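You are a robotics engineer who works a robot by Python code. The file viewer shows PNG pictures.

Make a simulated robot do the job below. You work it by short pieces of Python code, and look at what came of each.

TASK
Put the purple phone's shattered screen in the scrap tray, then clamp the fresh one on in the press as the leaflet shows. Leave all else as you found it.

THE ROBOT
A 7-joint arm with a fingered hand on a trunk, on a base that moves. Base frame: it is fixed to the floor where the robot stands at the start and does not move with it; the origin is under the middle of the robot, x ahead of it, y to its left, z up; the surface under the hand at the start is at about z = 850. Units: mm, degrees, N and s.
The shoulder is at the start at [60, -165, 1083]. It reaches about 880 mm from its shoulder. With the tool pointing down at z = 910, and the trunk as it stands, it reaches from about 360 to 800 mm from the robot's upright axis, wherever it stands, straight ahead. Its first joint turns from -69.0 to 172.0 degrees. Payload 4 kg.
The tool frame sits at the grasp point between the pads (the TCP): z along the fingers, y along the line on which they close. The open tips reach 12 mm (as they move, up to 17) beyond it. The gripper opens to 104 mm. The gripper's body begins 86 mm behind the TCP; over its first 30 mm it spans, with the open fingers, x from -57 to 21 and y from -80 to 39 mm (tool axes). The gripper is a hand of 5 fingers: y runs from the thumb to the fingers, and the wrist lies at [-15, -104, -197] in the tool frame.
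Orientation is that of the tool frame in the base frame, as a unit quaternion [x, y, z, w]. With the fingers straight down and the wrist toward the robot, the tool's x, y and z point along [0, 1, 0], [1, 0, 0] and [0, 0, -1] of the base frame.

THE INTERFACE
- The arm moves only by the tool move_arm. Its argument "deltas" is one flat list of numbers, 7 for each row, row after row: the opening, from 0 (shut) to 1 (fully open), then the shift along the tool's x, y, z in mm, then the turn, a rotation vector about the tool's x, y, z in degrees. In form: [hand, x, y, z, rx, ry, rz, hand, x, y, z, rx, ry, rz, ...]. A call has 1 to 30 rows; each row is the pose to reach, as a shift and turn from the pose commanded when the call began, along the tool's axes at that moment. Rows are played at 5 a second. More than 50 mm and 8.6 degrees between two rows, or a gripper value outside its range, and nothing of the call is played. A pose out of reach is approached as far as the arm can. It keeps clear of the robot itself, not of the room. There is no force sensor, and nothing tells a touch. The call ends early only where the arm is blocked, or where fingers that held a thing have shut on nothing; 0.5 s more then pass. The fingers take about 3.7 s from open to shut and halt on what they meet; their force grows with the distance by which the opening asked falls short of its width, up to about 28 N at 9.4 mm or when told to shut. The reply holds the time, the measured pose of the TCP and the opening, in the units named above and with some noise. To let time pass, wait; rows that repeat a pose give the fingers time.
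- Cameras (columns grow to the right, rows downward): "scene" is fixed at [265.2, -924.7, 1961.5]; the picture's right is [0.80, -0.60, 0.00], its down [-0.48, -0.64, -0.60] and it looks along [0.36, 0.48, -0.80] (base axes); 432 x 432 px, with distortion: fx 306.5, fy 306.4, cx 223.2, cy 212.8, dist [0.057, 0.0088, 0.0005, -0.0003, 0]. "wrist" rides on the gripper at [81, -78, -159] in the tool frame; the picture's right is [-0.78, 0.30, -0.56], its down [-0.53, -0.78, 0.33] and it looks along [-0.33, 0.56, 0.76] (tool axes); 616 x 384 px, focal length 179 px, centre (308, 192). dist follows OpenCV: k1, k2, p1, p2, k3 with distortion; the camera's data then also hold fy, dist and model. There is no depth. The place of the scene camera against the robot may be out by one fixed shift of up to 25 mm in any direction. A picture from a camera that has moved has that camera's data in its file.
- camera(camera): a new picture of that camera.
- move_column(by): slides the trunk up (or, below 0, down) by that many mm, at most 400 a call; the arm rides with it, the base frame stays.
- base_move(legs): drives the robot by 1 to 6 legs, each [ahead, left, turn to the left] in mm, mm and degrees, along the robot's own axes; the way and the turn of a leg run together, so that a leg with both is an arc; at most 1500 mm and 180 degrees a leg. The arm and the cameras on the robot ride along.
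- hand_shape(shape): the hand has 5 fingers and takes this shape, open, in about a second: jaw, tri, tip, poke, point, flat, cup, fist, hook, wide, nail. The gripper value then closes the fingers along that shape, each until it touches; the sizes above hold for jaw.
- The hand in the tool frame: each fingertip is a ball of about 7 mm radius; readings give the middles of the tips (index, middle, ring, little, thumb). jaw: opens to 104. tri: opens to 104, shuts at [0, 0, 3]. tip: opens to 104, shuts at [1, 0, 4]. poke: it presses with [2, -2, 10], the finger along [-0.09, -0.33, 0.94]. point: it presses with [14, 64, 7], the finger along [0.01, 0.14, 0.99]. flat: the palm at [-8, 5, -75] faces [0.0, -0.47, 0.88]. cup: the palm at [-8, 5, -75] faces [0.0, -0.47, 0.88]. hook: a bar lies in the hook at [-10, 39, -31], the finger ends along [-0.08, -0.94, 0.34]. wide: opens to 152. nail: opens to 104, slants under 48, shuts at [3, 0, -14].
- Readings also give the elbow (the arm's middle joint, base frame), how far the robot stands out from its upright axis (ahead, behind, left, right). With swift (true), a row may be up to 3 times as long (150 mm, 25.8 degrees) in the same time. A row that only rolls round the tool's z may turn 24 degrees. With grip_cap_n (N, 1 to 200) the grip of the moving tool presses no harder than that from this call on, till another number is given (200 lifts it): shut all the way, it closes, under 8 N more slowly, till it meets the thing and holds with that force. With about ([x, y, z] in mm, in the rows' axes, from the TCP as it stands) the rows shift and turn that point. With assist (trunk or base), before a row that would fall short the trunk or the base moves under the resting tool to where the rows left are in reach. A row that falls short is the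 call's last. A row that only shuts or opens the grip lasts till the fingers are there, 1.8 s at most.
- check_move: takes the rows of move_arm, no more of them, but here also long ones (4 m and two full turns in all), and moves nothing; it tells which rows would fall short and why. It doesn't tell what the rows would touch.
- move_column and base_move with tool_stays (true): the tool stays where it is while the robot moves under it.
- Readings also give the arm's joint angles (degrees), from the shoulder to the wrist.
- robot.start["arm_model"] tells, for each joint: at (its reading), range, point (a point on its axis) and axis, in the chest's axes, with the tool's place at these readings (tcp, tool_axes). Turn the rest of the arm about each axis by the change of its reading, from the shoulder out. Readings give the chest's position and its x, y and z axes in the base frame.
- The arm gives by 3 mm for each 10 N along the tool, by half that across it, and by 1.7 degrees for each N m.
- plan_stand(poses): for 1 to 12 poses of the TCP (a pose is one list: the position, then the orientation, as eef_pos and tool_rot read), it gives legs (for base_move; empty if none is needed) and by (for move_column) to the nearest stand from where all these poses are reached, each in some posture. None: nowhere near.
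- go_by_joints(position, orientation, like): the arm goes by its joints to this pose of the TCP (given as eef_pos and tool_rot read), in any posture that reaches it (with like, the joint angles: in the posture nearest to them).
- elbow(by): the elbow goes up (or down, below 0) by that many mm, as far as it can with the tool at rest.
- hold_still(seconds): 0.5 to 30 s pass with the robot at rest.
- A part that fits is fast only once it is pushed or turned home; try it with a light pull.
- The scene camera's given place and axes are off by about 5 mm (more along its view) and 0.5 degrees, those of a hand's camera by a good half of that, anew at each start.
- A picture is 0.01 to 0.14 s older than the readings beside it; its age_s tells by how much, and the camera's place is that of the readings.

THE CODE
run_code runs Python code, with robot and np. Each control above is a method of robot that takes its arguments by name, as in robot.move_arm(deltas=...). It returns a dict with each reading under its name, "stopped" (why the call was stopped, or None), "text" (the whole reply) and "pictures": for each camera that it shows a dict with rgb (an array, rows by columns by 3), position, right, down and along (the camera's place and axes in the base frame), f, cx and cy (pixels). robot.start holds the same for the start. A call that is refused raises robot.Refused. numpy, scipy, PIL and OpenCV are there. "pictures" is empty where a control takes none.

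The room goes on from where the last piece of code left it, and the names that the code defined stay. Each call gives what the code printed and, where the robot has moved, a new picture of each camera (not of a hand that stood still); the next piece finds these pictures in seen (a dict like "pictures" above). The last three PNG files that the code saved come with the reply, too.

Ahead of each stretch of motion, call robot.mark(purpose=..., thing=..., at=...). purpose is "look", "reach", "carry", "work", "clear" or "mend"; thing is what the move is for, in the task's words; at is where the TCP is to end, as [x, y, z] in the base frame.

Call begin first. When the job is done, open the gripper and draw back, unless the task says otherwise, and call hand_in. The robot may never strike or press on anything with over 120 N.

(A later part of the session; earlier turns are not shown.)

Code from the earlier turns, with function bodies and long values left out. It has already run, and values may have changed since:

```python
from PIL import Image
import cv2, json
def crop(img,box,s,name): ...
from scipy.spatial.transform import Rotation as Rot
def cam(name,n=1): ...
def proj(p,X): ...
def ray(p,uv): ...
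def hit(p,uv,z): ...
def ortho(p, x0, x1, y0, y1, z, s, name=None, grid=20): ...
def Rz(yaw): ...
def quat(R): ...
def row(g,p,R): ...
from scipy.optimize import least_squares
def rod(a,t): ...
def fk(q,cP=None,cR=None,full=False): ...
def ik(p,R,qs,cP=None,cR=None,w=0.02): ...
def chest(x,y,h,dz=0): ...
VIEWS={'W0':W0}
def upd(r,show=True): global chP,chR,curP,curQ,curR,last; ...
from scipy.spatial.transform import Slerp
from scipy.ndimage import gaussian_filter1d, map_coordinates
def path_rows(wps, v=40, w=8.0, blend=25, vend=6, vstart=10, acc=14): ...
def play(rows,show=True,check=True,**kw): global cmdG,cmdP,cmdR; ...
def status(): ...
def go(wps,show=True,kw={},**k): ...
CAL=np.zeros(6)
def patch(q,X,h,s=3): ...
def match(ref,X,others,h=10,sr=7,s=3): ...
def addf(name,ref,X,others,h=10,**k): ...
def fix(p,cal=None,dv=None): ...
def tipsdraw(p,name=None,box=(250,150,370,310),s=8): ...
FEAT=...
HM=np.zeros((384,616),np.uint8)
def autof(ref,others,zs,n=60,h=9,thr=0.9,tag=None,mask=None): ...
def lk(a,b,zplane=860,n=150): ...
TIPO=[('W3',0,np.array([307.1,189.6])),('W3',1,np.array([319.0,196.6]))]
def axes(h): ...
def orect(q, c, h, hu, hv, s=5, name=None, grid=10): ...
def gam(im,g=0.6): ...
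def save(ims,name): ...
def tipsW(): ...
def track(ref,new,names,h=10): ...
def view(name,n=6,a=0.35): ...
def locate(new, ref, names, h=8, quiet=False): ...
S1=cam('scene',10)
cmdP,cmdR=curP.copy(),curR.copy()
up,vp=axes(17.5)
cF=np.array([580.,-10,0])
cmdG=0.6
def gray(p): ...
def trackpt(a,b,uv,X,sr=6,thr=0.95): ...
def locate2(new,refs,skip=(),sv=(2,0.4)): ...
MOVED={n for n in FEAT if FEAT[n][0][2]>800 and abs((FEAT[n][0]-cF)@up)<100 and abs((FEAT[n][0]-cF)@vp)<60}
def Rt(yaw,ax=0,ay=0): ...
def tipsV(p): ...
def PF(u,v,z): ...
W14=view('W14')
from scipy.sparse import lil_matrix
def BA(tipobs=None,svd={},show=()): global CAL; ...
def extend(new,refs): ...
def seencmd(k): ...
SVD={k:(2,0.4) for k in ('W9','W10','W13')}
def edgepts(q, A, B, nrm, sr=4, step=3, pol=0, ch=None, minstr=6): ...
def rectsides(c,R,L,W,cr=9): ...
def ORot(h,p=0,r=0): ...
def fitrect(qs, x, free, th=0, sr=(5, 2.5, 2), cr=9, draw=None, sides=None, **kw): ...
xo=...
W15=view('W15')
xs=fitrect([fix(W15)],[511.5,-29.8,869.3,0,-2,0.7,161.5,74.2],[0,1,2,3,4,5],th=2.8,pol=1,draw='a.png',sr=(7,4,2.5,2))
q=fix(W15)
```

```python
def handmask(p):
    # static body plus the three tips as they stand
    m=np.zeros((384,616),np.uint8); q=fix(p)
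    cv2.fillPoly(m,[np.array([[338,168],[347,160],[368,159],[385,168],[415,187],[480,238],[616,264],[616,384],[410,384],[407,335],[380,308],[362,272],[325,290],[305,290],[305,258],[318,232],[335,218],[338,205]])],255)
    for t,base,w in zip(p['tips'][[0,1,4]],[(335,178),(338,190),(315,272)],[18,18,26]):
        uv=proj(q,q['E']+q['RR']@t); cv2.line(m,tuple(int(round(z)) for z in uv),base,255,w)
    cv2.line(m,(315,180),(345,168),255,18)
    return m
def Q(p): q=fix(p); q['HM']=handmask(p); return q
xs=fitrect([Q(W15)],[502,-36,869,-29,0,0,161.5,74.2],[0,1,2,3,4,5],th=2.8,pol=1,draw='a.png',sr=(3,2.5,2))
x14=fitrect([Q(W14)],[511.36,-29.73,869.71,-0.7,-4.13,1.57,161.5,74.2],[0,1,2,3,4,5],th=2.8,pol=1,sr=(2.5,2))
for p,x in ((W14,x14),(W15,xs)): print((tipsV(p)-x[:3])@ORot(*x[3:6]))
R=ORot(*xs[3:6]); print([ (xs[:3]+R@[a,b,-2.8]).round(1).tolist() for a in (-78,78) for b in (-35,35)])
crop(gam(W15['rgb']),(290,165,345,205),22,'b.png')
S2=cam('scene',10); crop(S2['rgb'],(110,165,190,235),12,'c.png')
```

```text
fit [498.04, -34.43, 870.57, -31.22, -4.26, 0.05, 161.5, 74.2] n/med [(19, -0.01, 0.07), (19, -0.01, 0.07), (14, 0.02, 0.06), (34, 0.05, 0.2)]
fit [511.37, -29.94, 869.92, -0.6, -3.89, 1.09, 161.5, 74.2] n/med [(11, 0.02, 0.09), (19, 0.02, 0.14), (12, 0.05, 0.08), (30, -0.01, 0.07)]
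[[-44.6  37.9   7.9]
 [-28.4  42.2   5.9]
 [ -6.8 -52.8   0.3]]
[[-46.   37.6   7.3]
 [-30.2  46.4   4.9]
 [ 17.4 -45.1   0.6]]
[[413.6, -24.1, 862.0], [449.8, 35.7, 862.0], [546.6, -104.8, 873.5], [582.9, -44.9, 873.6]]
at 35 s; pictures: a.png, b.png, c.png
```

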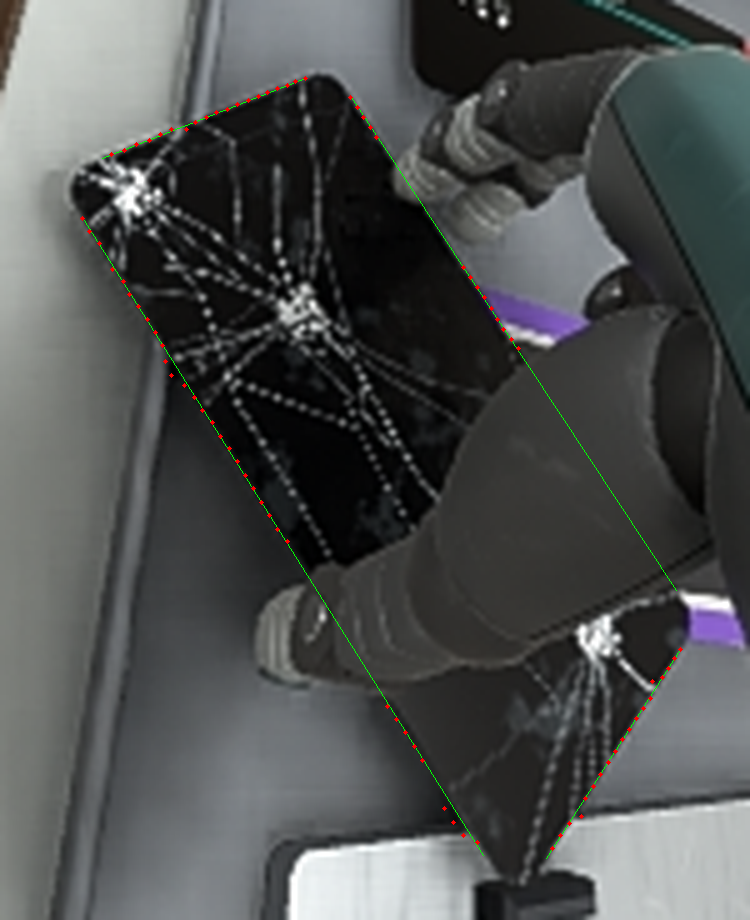

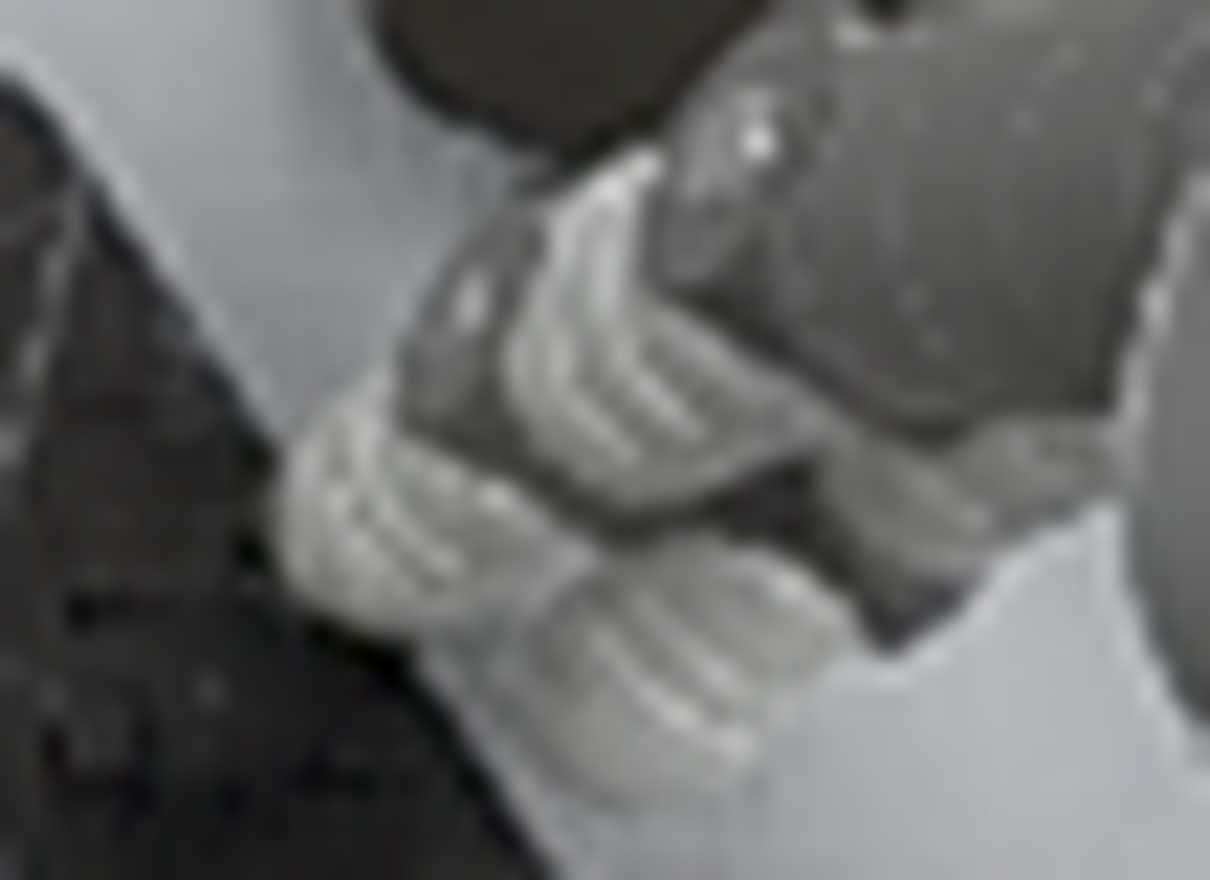

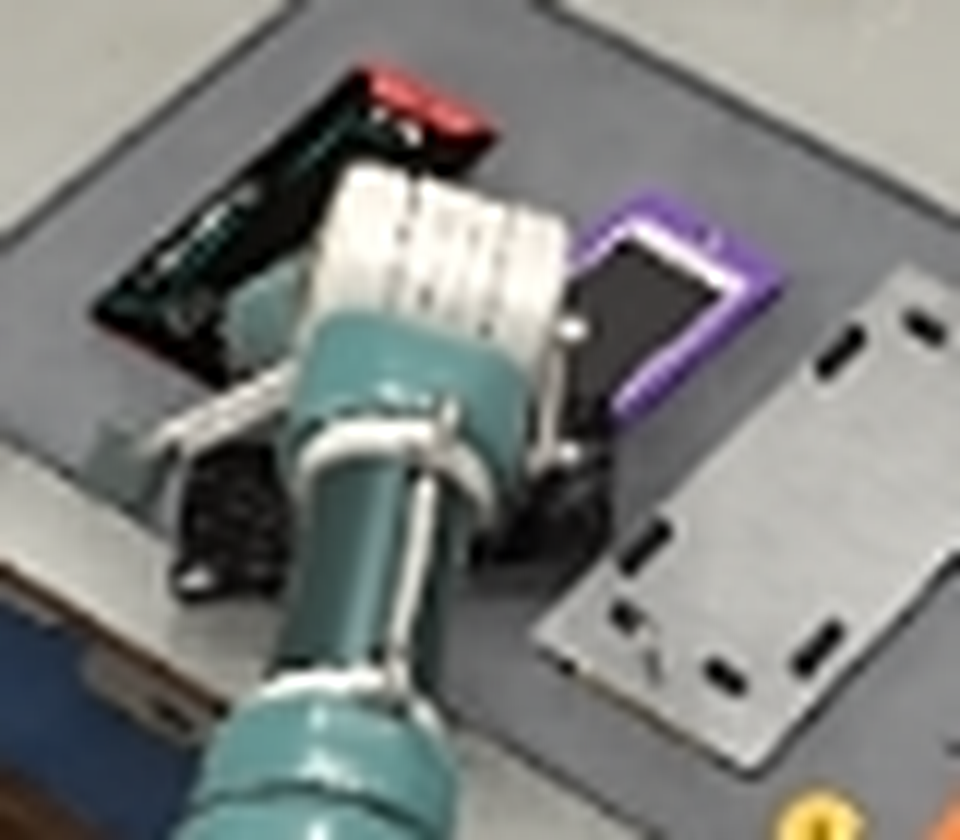

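```python
robot.mark(purpose='mend',thing="purple phone's shattered screen",at=(cmdP+[0,0,13]).tolist())
go([(cmdP+[0,0,13],cmdR,0.84)],v=6,vstart=3,vend=4)
W16=view('W16'); locate2('W16',['W14','W13','W4']); print(last['chest position'])
xs2=fitrect([Q(W16)],xs,[0,1,2,3,4,5],th=2.8,pol=1,draw='a.png',sr=(4,3,2.5,2))
print((tipsV(W16)-xs2[:3])@ORot(*xs2[3:6]))
```

```text
t 36.0 cmd [487.5 -29.5 890. ] meas [486.8 -29.2 889.4] err [-0.7  0.3 -0.6] rot err(tool) [-0.19, -0.23, 0.04] grip 89.0
  tips [[9.3, 50.2, 3.5], [-7.9, 50.3, 3.9], [-24.4, -6.6, -56.0], [-36.9, -7.6, -61.1], [-0.8, -52.6, 3.4]] 
  q [ 56.1  92.5 -56.3 122.  115.7 -59.6 -43.5] elbow [295.4, -382.5, 1088.8] ["joints allow a turn about the tool's z of: [70.0, -160.0]"]
W16 17 pts; seen TCP - cmd [0.8, -0.27, -0.83] rot [-0.22, -0.21, 0.08] sd [0.25, 0.16, 0.33, 0.05, 0.03, 0.04] med res 0.89
[30.4, 49.3, 1084.2]
fit [498.18, -34.58, 868.54, -31.46, -2.64, 2.95, 161.5, 74.2] n/med [(18, 0.03, 0.07), (19, -0.01, 0.07), (22, -0.03, 0.08), (37, 0.0, 0.24)]
[[-44.5  37.7  17.9]
 [-30.   46.8  16.4]
 [ 18.2 -44.4  18.1]]
at 36 s; pictures: scene, wrist, a.png
```

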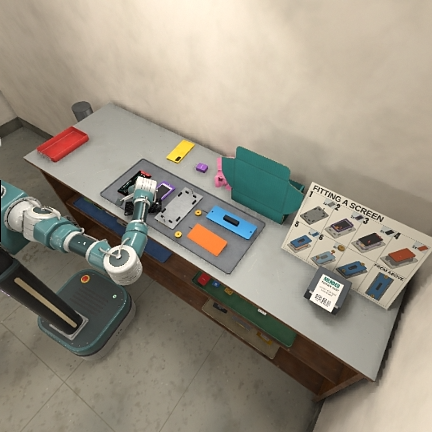

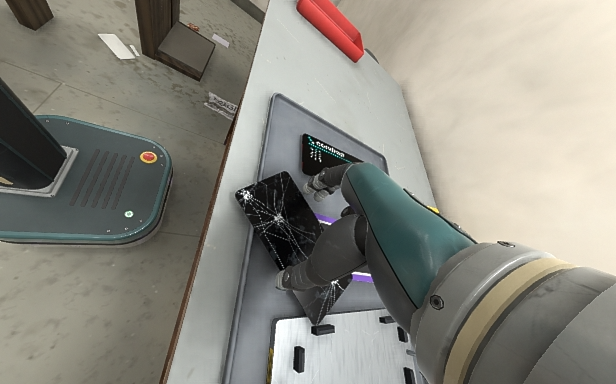

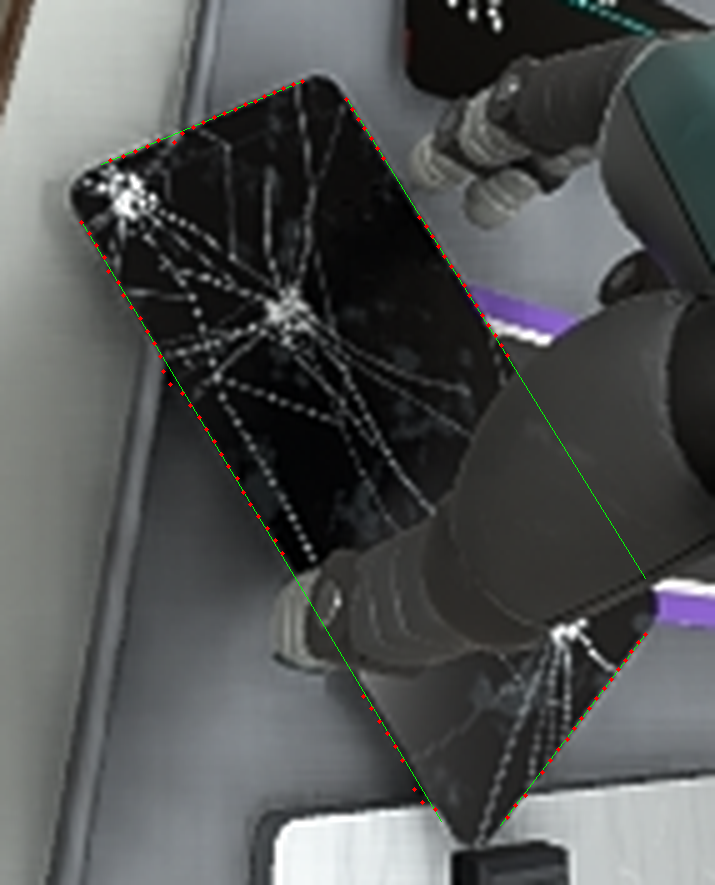

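```python
RS=ORot(*xs2[3:6]); cS=xs2[:3].copy()
def gpose(x,uo,vo,dyaw,h,tz=3.9):
    RS=ORot(*x[3:6]); R=RS@Rz(90+dyaw); return x[:3]+RS@[uo,vo,h+tz],R
im=orect(fix(W16),(580,-10,862),17.5,165,90,4)
def dot(im,X,r,col,c=cF,h=17.5,hu=165,hv=90,s=4):
    u,v=axes(h); cv2.circle(im,(int((hv-(X-c)@v)*s),int((hu-(X-c)@u)*s)),int(r*s),col,1)
pG,RG=gpose(xs2,-19,1.0,17,-0.3)
for y_,col in ((51,(255,0,0)),(43,(0,255,255))):
    for t in ([9,y_,3.9],[-9,y_,3.9],[0,-y_,3.5]):
        X=pG+RG@t; dot(im,X,7,col); print(X,'screen',(X-cS)@RS,'phone',round((X-cF)@up,1),round((X-cF)@vp,1))
Image.fromarray(im[400:]).save('a.png'); print(pG,RG[:,1],RG[:,2].round(3).tolist())
```

```text
[486.4  27.8 868.7] screen [-42.5  47.1  -0.3] phone -77.9 64.2
[503.8  23.3 869.8] screen [-25.3  52.4  -0.3] phone -62.6 54.7
[469.9 -73.2 866. ] screen [ -4.1 -47.8   0.1] phone -124.0 -27.2
[484.5  20.1 868.4] screen [-40.2  39.5  -0.3] phone -82.1 57.4
[501.9  15.6 869.5] screen [-23.   44.8  -0.3] phone -66.8 47.9
[471.9 -65.5 866.3] screen [ -6.4 -40.1   0.1] phone -119.8 -20.4
[482.3 -23.9 871.3] [0.2 1.  0. ] [0.066, 0.02, -0.998]
at 36 s; pictures: a.png
```

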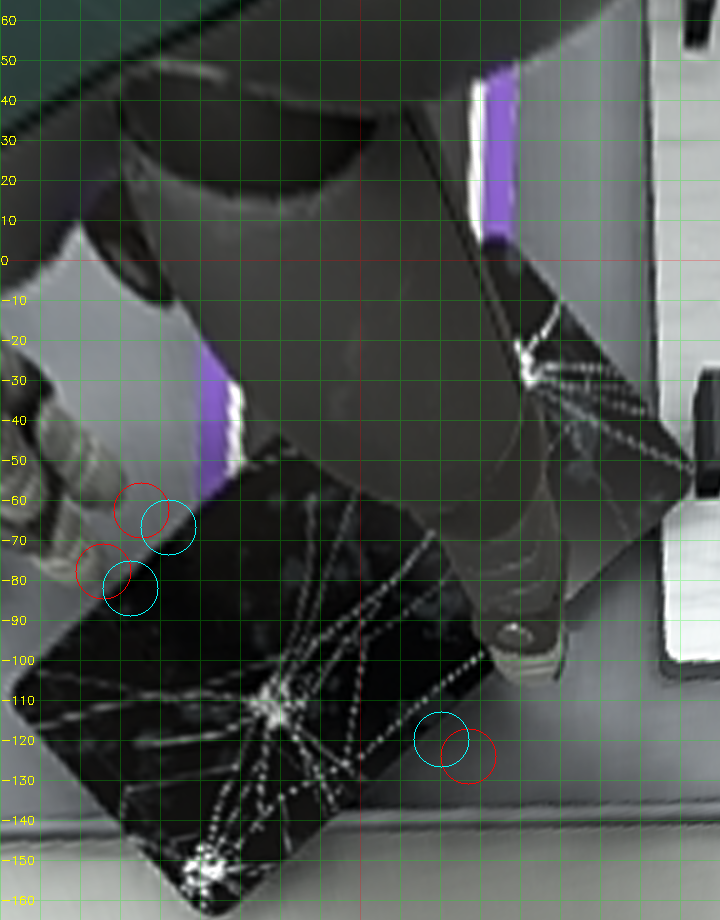

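```python
off=np.array([0.6,-0.2,-0.6])
robot.mark(purpose='reach',thing="purple phone's shattered screen",at=pG.tolist())
rows=path_rows([(pG-off+[0,0,15],RG,0.84)],v=20,w=8)+[(pG-off+[0,0,z],RG,0.84) for z in (9,3,0)]
play(rows); print(last['chest position'])
W17=view('W17'); locate2('W17',['W14','W13','W4'])
xs3=fitrect([Q(W17)],xs2,[0,1,2,3,4,5],th=2.8,pol=1,draw='a.png',sr=(4,3,2.5,2))
print((tipsV(W17)-xs3[:3])@ORot(*xs3[3:6]))
```

```text
t 37.7 cmd [481.7 -23.7 871.9] meas [482.9 -24.4 871. ] err [ 1.2 -0.7 -0.9] rot err(tool) [-0.1, 0.07, 0.1] grip 88.8
  tips [[9.3, 50.2, 3.5], [-7.9, 50.3, 3.9], [-24.4, -6.6, -56.0], [-36.9, -7.6, -61.1], [-0.8, -52.6, 3.4]] 
  q [ 52.5  97.8 -58.8 130.8 101.3 -44.5 -23.8] elbow [271.9, -391.6, 1108.4] ["joints allow a turn about the tool's z of: [40.0, -180.0]"]
[30.3, 49.3, 1084.2]
W17 5 pts; seen TCP - cmd [-3.11, 4.68, 3.16] rot [0.08, -6.45, 2.75] sd [0.26, 0.41, 0.43, 0.39, 0.52, 0.16] med res 1.29
fit [502.3, -29.03, 863.35, -33.79, -8.12, 14.43, 161.5, 74.2] n/med [(10, -0.03, 0.56), (11, -0.04, 0.95), (15, -0.01, 0.05), (32, 0.03, 0.18)]
[[-46.3  43.4   4.7]
 [-29.8  48.2   3.7]
 [ -7.9 -51.1  21. ]]
at 38 s; pictures: scene, wrist, a.png
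```

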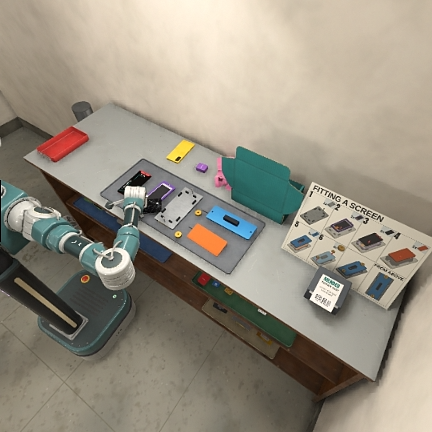

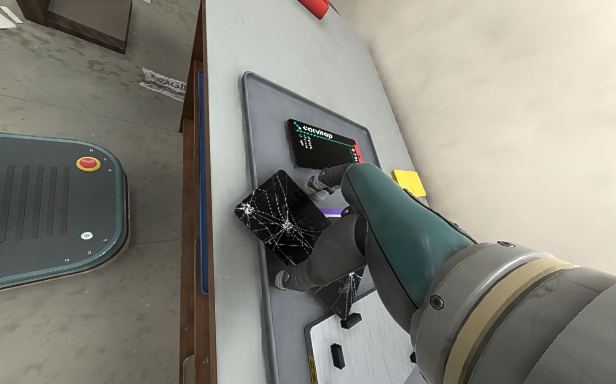

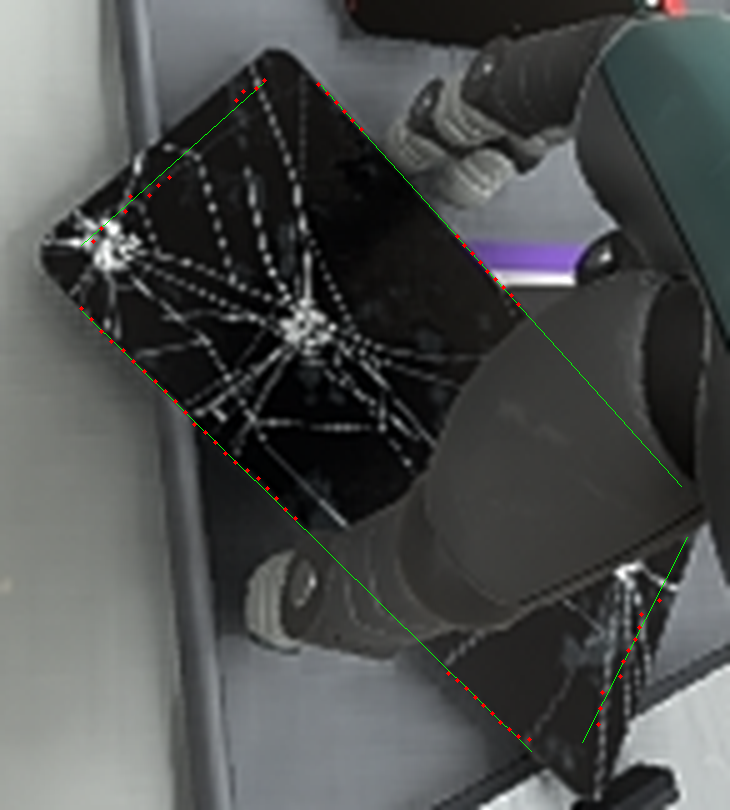

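```python
W17.pop('dv')
xs3=fitrect([Q(W17)],xs2,[0,1,2,3,4,5],th=2.8,pol=1,sr=(3,2.5,2))
rel=(tipsV(W17)-xs3[:3])@ORot(*xs3[3:6]); print(rel)
if abs(rel[:,2]).max()<1.8:
    play([(cmdP,cmdR,0.55)]*4,grip_cap_n=5)
    W18=view('W18'); tipsdraw(W18,'b.png',(210,150,400,340),5); orect(fix(W18),(500,-30,868),0,130,130,4,'a.png')
```

```text
fit [496.92, -34.4, 868.65, -31.01, -2.81, 3.2, 161.5, 74.2] n/med [(13, 0.01, 0.14), (18, 0.0, 0.05), (15, 0.01, 0.06), (32, 0.02, 0.13)]
[[-41.1  47.    0.1]
 [-24.6  52.   -0.4]
 [ -2.2 -48.7   0.5]]
t 39.4 cmd [481.7 -23.7 871.9] meas [482.9 -24.5 871.2] err [ 1.2 -0.8 -0.7] rot err(tool) [0.01, 0.05, 0.1] grip 73.8
  tips [[8.3, 45.3, 4.0], [-9.7, 42.3, 3.6], [-25.0, -6.9, -62.8], [-37.9, -6.4, -67.6], [-0.3, -45.4, 3.0]] 
  q [ 52.5  97.9 -58.7 130.8 101.3 -44.5 -23.8] elbow [271.9, -391.6, 1108.4] ["joints allow a turn about the tool's z of: [40.0, -180.0]"]
at 39 s; pictures: scene, wrist, b.png, a.png
```

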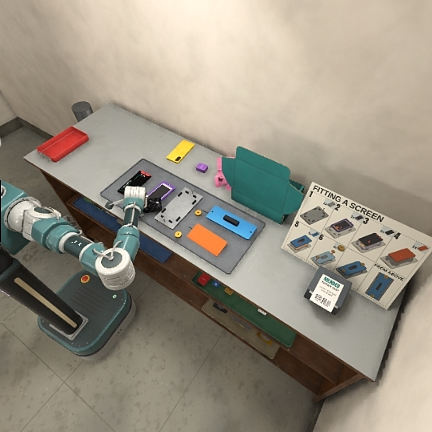

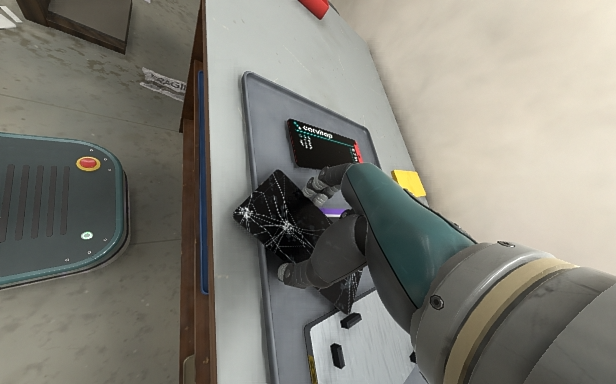

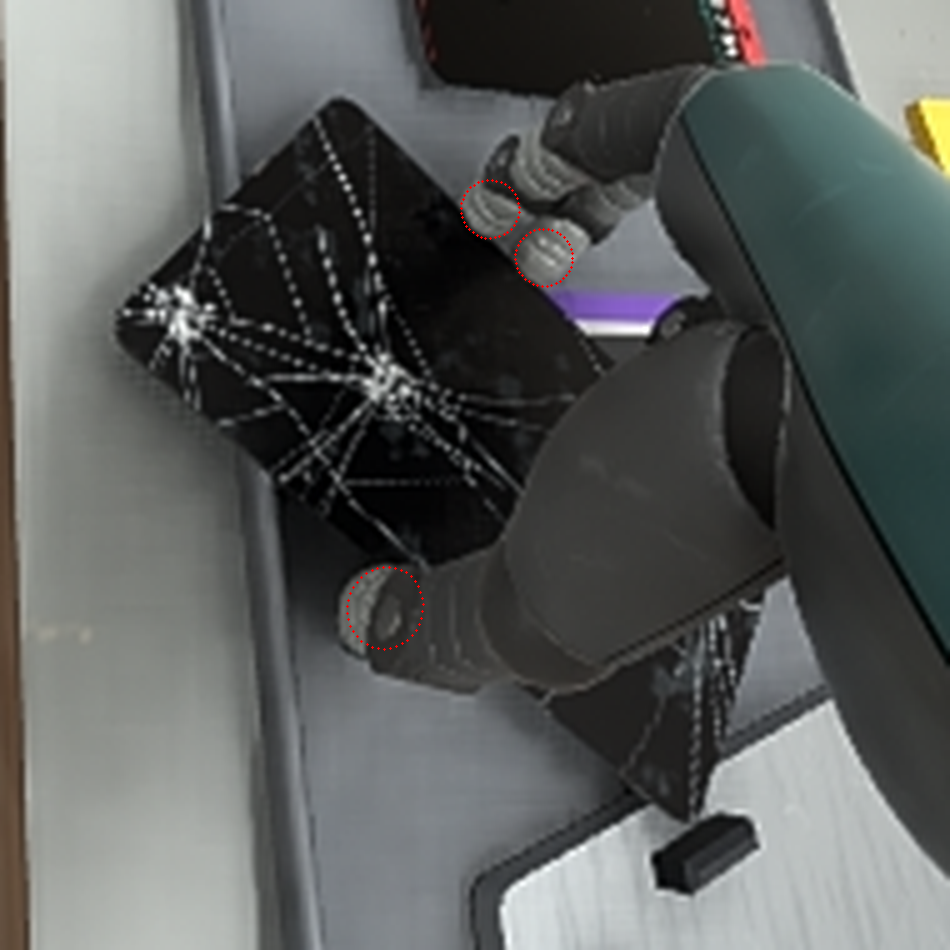

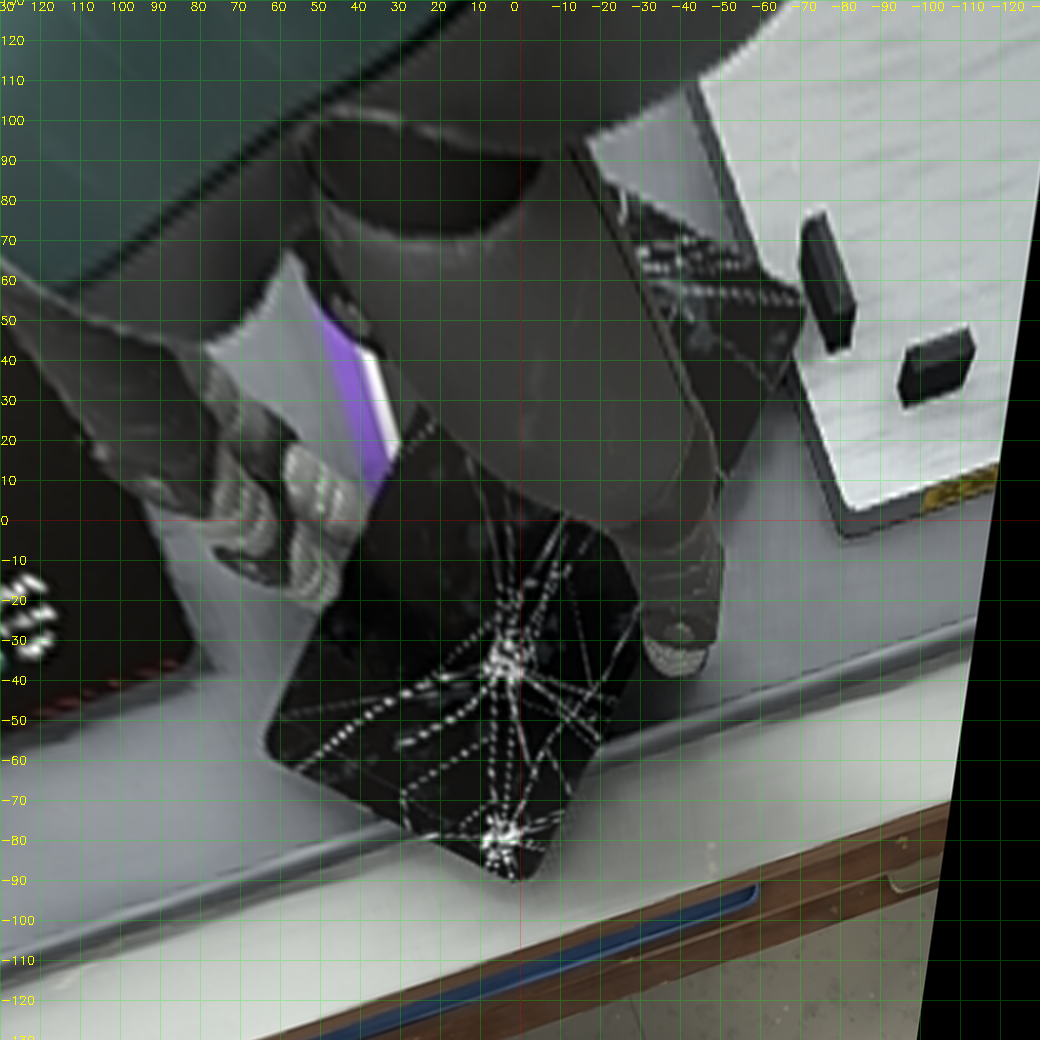

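```python
def QH(p):
    # the view in a hand-fixed frame: origin TCP, u=-x_tool, v=y_tool, up=-z_tool
    p2=dict(p); p2['eef']=np.zeros(3); p2['R']=Rz(90); p2['dv']=np.zeros(6); return Q(p2)
def tipsH(p): return p['tips'][[0,1,4]]@Rz(90).T
robot.mark(purpose='carry',thing="purple phone's shattered screen",at=[355,565,880])
h18=fitrect([QH(W18)],[17,-5,-3.7,-13,0,0,161.5,74.2],[0,1,2,3,4,5],th=2.8,pol=1,sr=(4,3,2.5,2),draw='b.png')
go([(cmdP+[0,0,15],cmdR,cmdG)],v=6,vstart=3,vend=4)
W19=view('W19')
h19=fitrect([QH(W19)],h18,[0,1,2,3,4,5],th=2.8,pol=1,sr=(4,3,2.5,2),draw='a.png')
print((tipsH(W18)-h18[:3])@ORot(*h18[3:6])); print((tipsH(W19)-h19[:3])@ORot(*h19[3:6]))
```

```text
fit [17.15, -5.0, -3.72, -12.49, 0.49, -0.08, 161.5, 74.2] n/med [(12, 0.04, 0.08), (18, -0.03, 0.13), (13, 0.01, 0.06), (27, -0.01, 0.32)]
t 40.5 cmd [481.7 -23.7 886.9] meas [482.1 -23.1 886.7] err [ 0.4  0.6 -0.2] rot err(tool) [0.01, 0.05, 0.1] grip 75.4
  tips [[8.3, 45.3, 4.0], [-9.7, 42.3, 3.6], [-25.0, -5.2, -64.1], [-36.4, -6.4, -68.7], [-0.3, -45.4, 3.0]] 
  q [ 53.7  98.1 -56.9 131.  102.9 -46.8 -23.2] elbow [273.3, -390.5, 1109.8] ["joints allow a turn about the tool's z of: [40.0, -180.0]"]
fit [16.81, -8.24, 2.34, -13.06, 4.68, -6.73, 161.5, 74.2] n/med [(3, -0.01, 0.95), (19, 0.01, 0.13), (13, 0.0, 0.05), (30, 0.03, 0.29)]
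[[-35.7  43.6  -0.5]
 [-17.5  44.6   0. ]
 [ -7.7 -43.1   0.6]]
[[-35.9  47.2  -3.8]
 [-17.8  48.2  -1.8]
 [ -7.2 -39.  -10.6]]
at 41 s; pictures: scene, wrist, b.png, a.png
```

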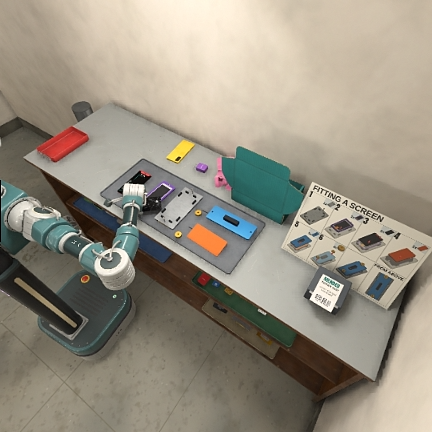

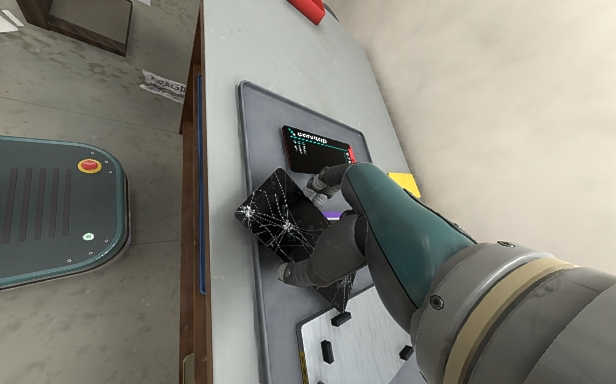

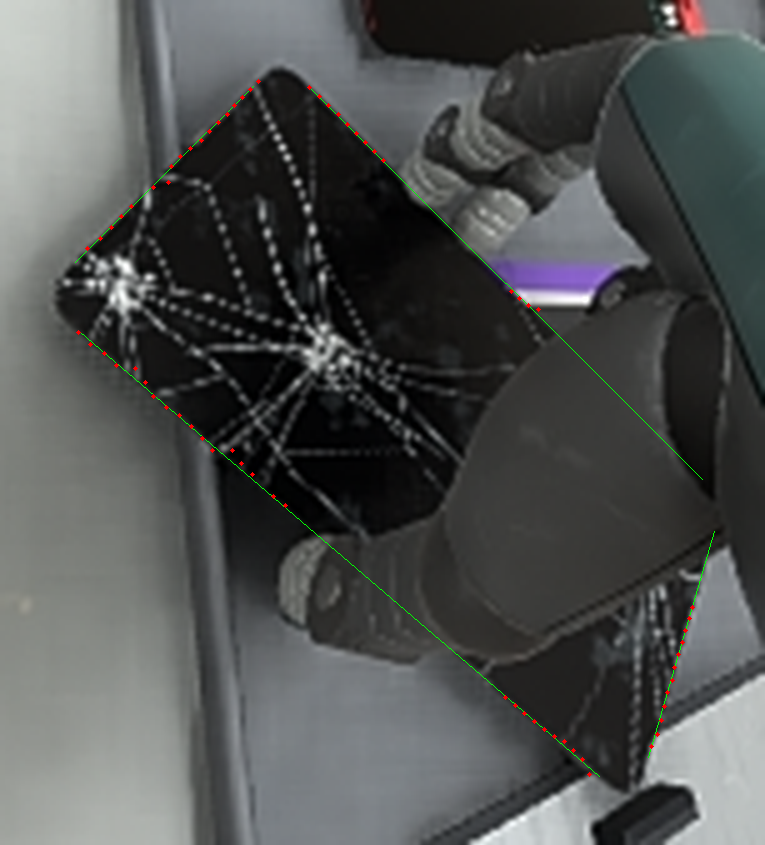

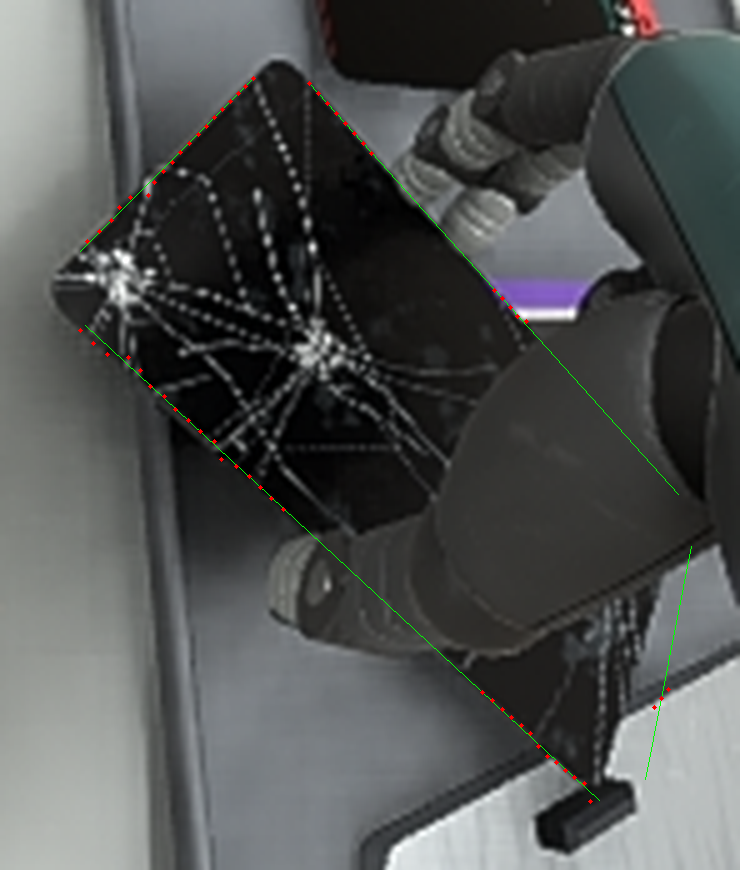

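```python
g=h18.copy(); g[4]=4; g[2]-=1
h19=fitrect([QH(W19)],g,[0,1,2,3,4,5],th=2.8,pol=1,sr=(4,3,2.5,2),draw='a.png')
print((tipsH(W19)-h19[:3])@ORot(*h19[3:6]))
save([orect(fix(VIEWS[k]),(350,570,886),19,150,110,2.2,grid=20) for k in ('W2','W8','W14')],'b.png')
save([orect(fix(VIEWS[k]),(350,570,853),19,150,110,2.2,grid=20) for k in ('W2','W8')]+[orect(S1,(350,570,886),19,150,110,2.2,grid=20)],'c.png')
```

```text
fit [17.64, -4.12, -6.51, -12.86, 4.93, -1.6, 161.5, 74.2] n/med [(9, 0.03, 0.17), (19, 0.02, 0.19), (14, -0.01, 0.03), (27, 0.01, 0.21)]
[[-36.4  42.4   0.6]
 [-18.3  43.4   2.6]
 [ -8.  -44.2   1.6]]
at 41 s; pictures: a.png, b.png, c.png
```

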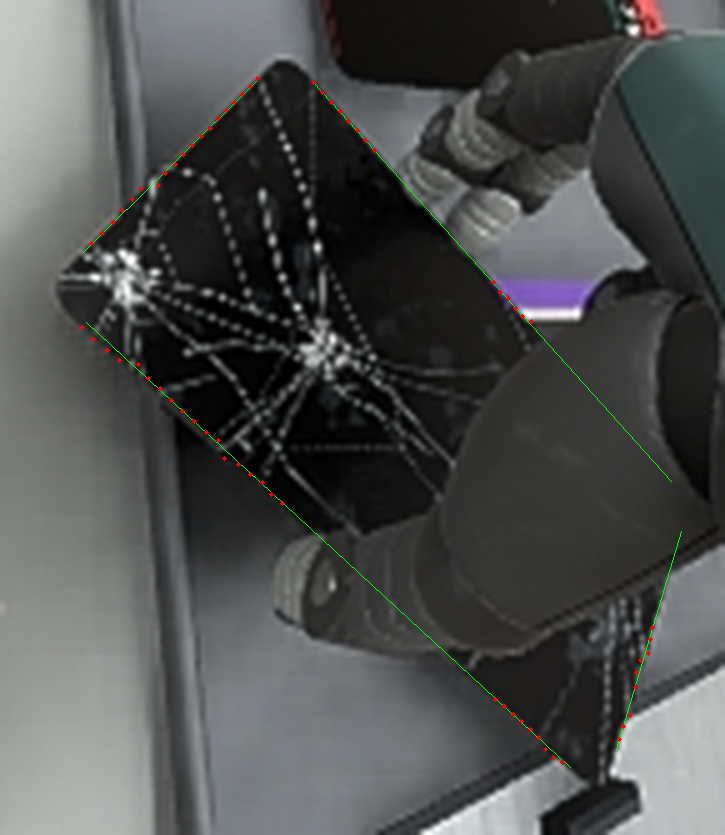

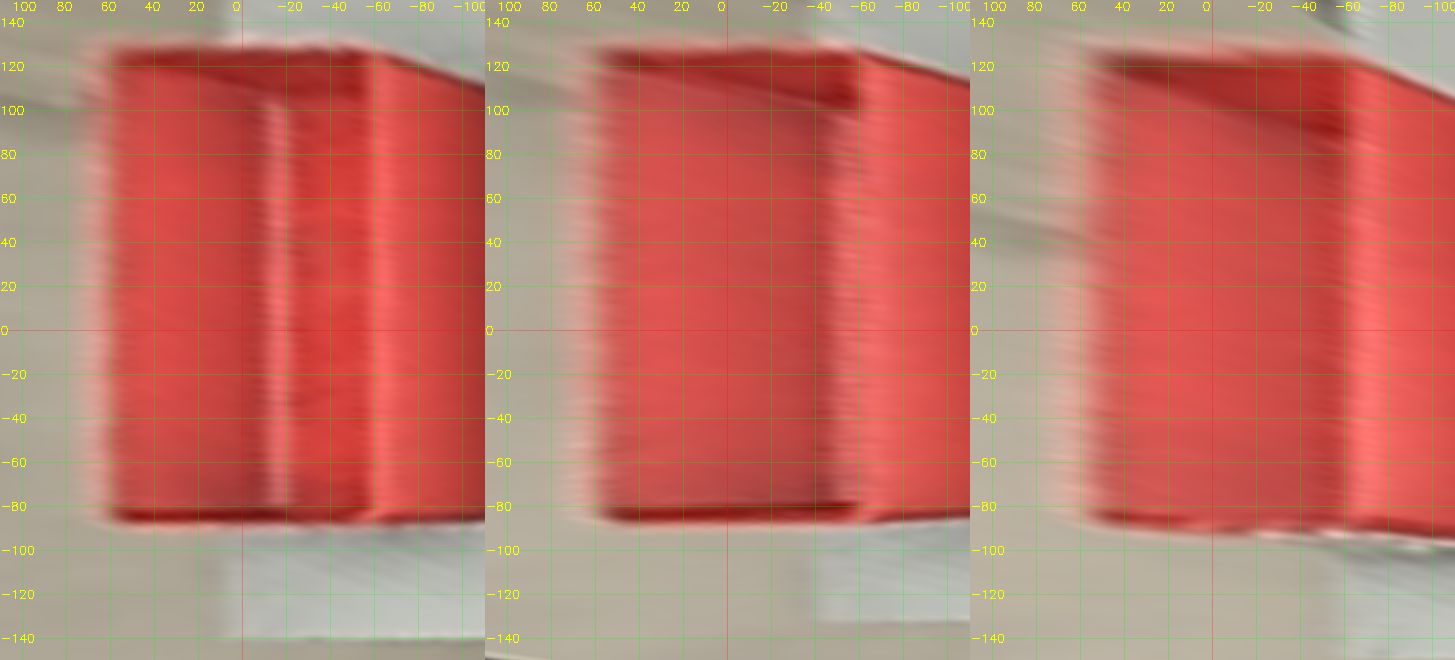

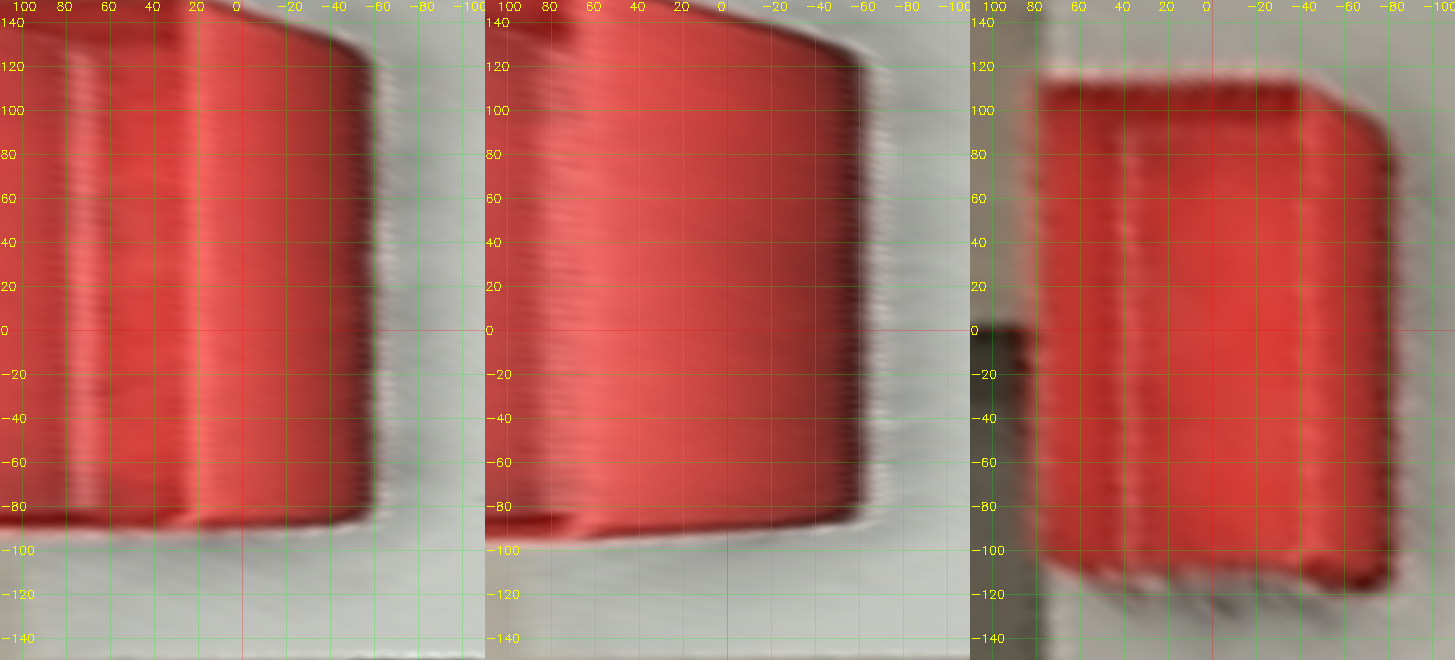

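```python
def place(hx,c,h,p=0,r=0):
    # tool pose that puts the held rectangle's top centre at c with heading h
    H=ORot(h,p,r)@ORot(*hx[3:6]).T; return np.asarray(c,float)-H@hx[:3],H@Rz(90)
cT=np.array([369.2,575.6,0]); ut,vt=axes(19)
pA,RA=place(h19,cT-5*vt+[0,0,906],14)
print(pA,RA[:,1])
robot.mark(purpose='carry',thing="purple phone's shattered screen",at=(pA-[0,0,42]).tolist())
Rm=Slerp([0,1],Rot.from_matrix([cmdR,RA]))(0.1).as_matrix()
go([(cmdP+[-15,45,14],Rm,cmdG),(pA,RA,cmdG)],v=36,vstart=6,acc=8,vend=6,blend=15)
W20=view('W20')
h20=fitrect([QH(W20)],h19,[0,1,2,3,4,5],th=2.8,pol=1,sr=(4,3,2.5,2))
print((tipsH(W20)-h20[:3])@ORot(*h20[3:6]))
crop(W20['rgb'],(150,110,450,384),4,'a.png'); orect(fix(W20),cT+[0,0,886],19,140,100,3.5,'b.png')
S3=cam('scene',10); crop(S3['rgb'],(25,95,125,175),11,'c.png')
```

```text
[352.8 566.3 910.9] [-0.5  0.9  0. ]
t 46.0 cmd [352.8 566.3 910.9] meas [352.7 565.3 910.4] err [-0.1 -1.  -0.5] rot err(tool) [-0.07, -0.03, -0.06] grip 74.7
  tips [[8.3, 45.3, 4.0], [-9.7, 42.3, 3.6], [-25.0, -5.2, -64.1], [-36.4, -6.4, -68.7], [-0.3, -45.4, 3.0]] 
  q [ 89.8 -13.1 -84.4  59.   96.9 -58.  -25. ] elbow [408.2, 149.3, 1082.8] ["joints allow a turn about the tool's z of: [80.0, -20.0]"]
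fit [17.28, -4.83, -6.74, -12.16, 7.18, -1.69, 161.5, 74.2] n/med [(9, -0.03, 0.34), (19, -0.02, 0.2), (14, 0.05, 0.2), (28, -0.04, 0.09)]
[[-35.6  43.6  -0.4]
 [-17.6  44.4   2.3]
 [ -8.5 -43.3   1.4]]
at 46 s; pictures: scene, wrist, a.png, b.png, c.png
```

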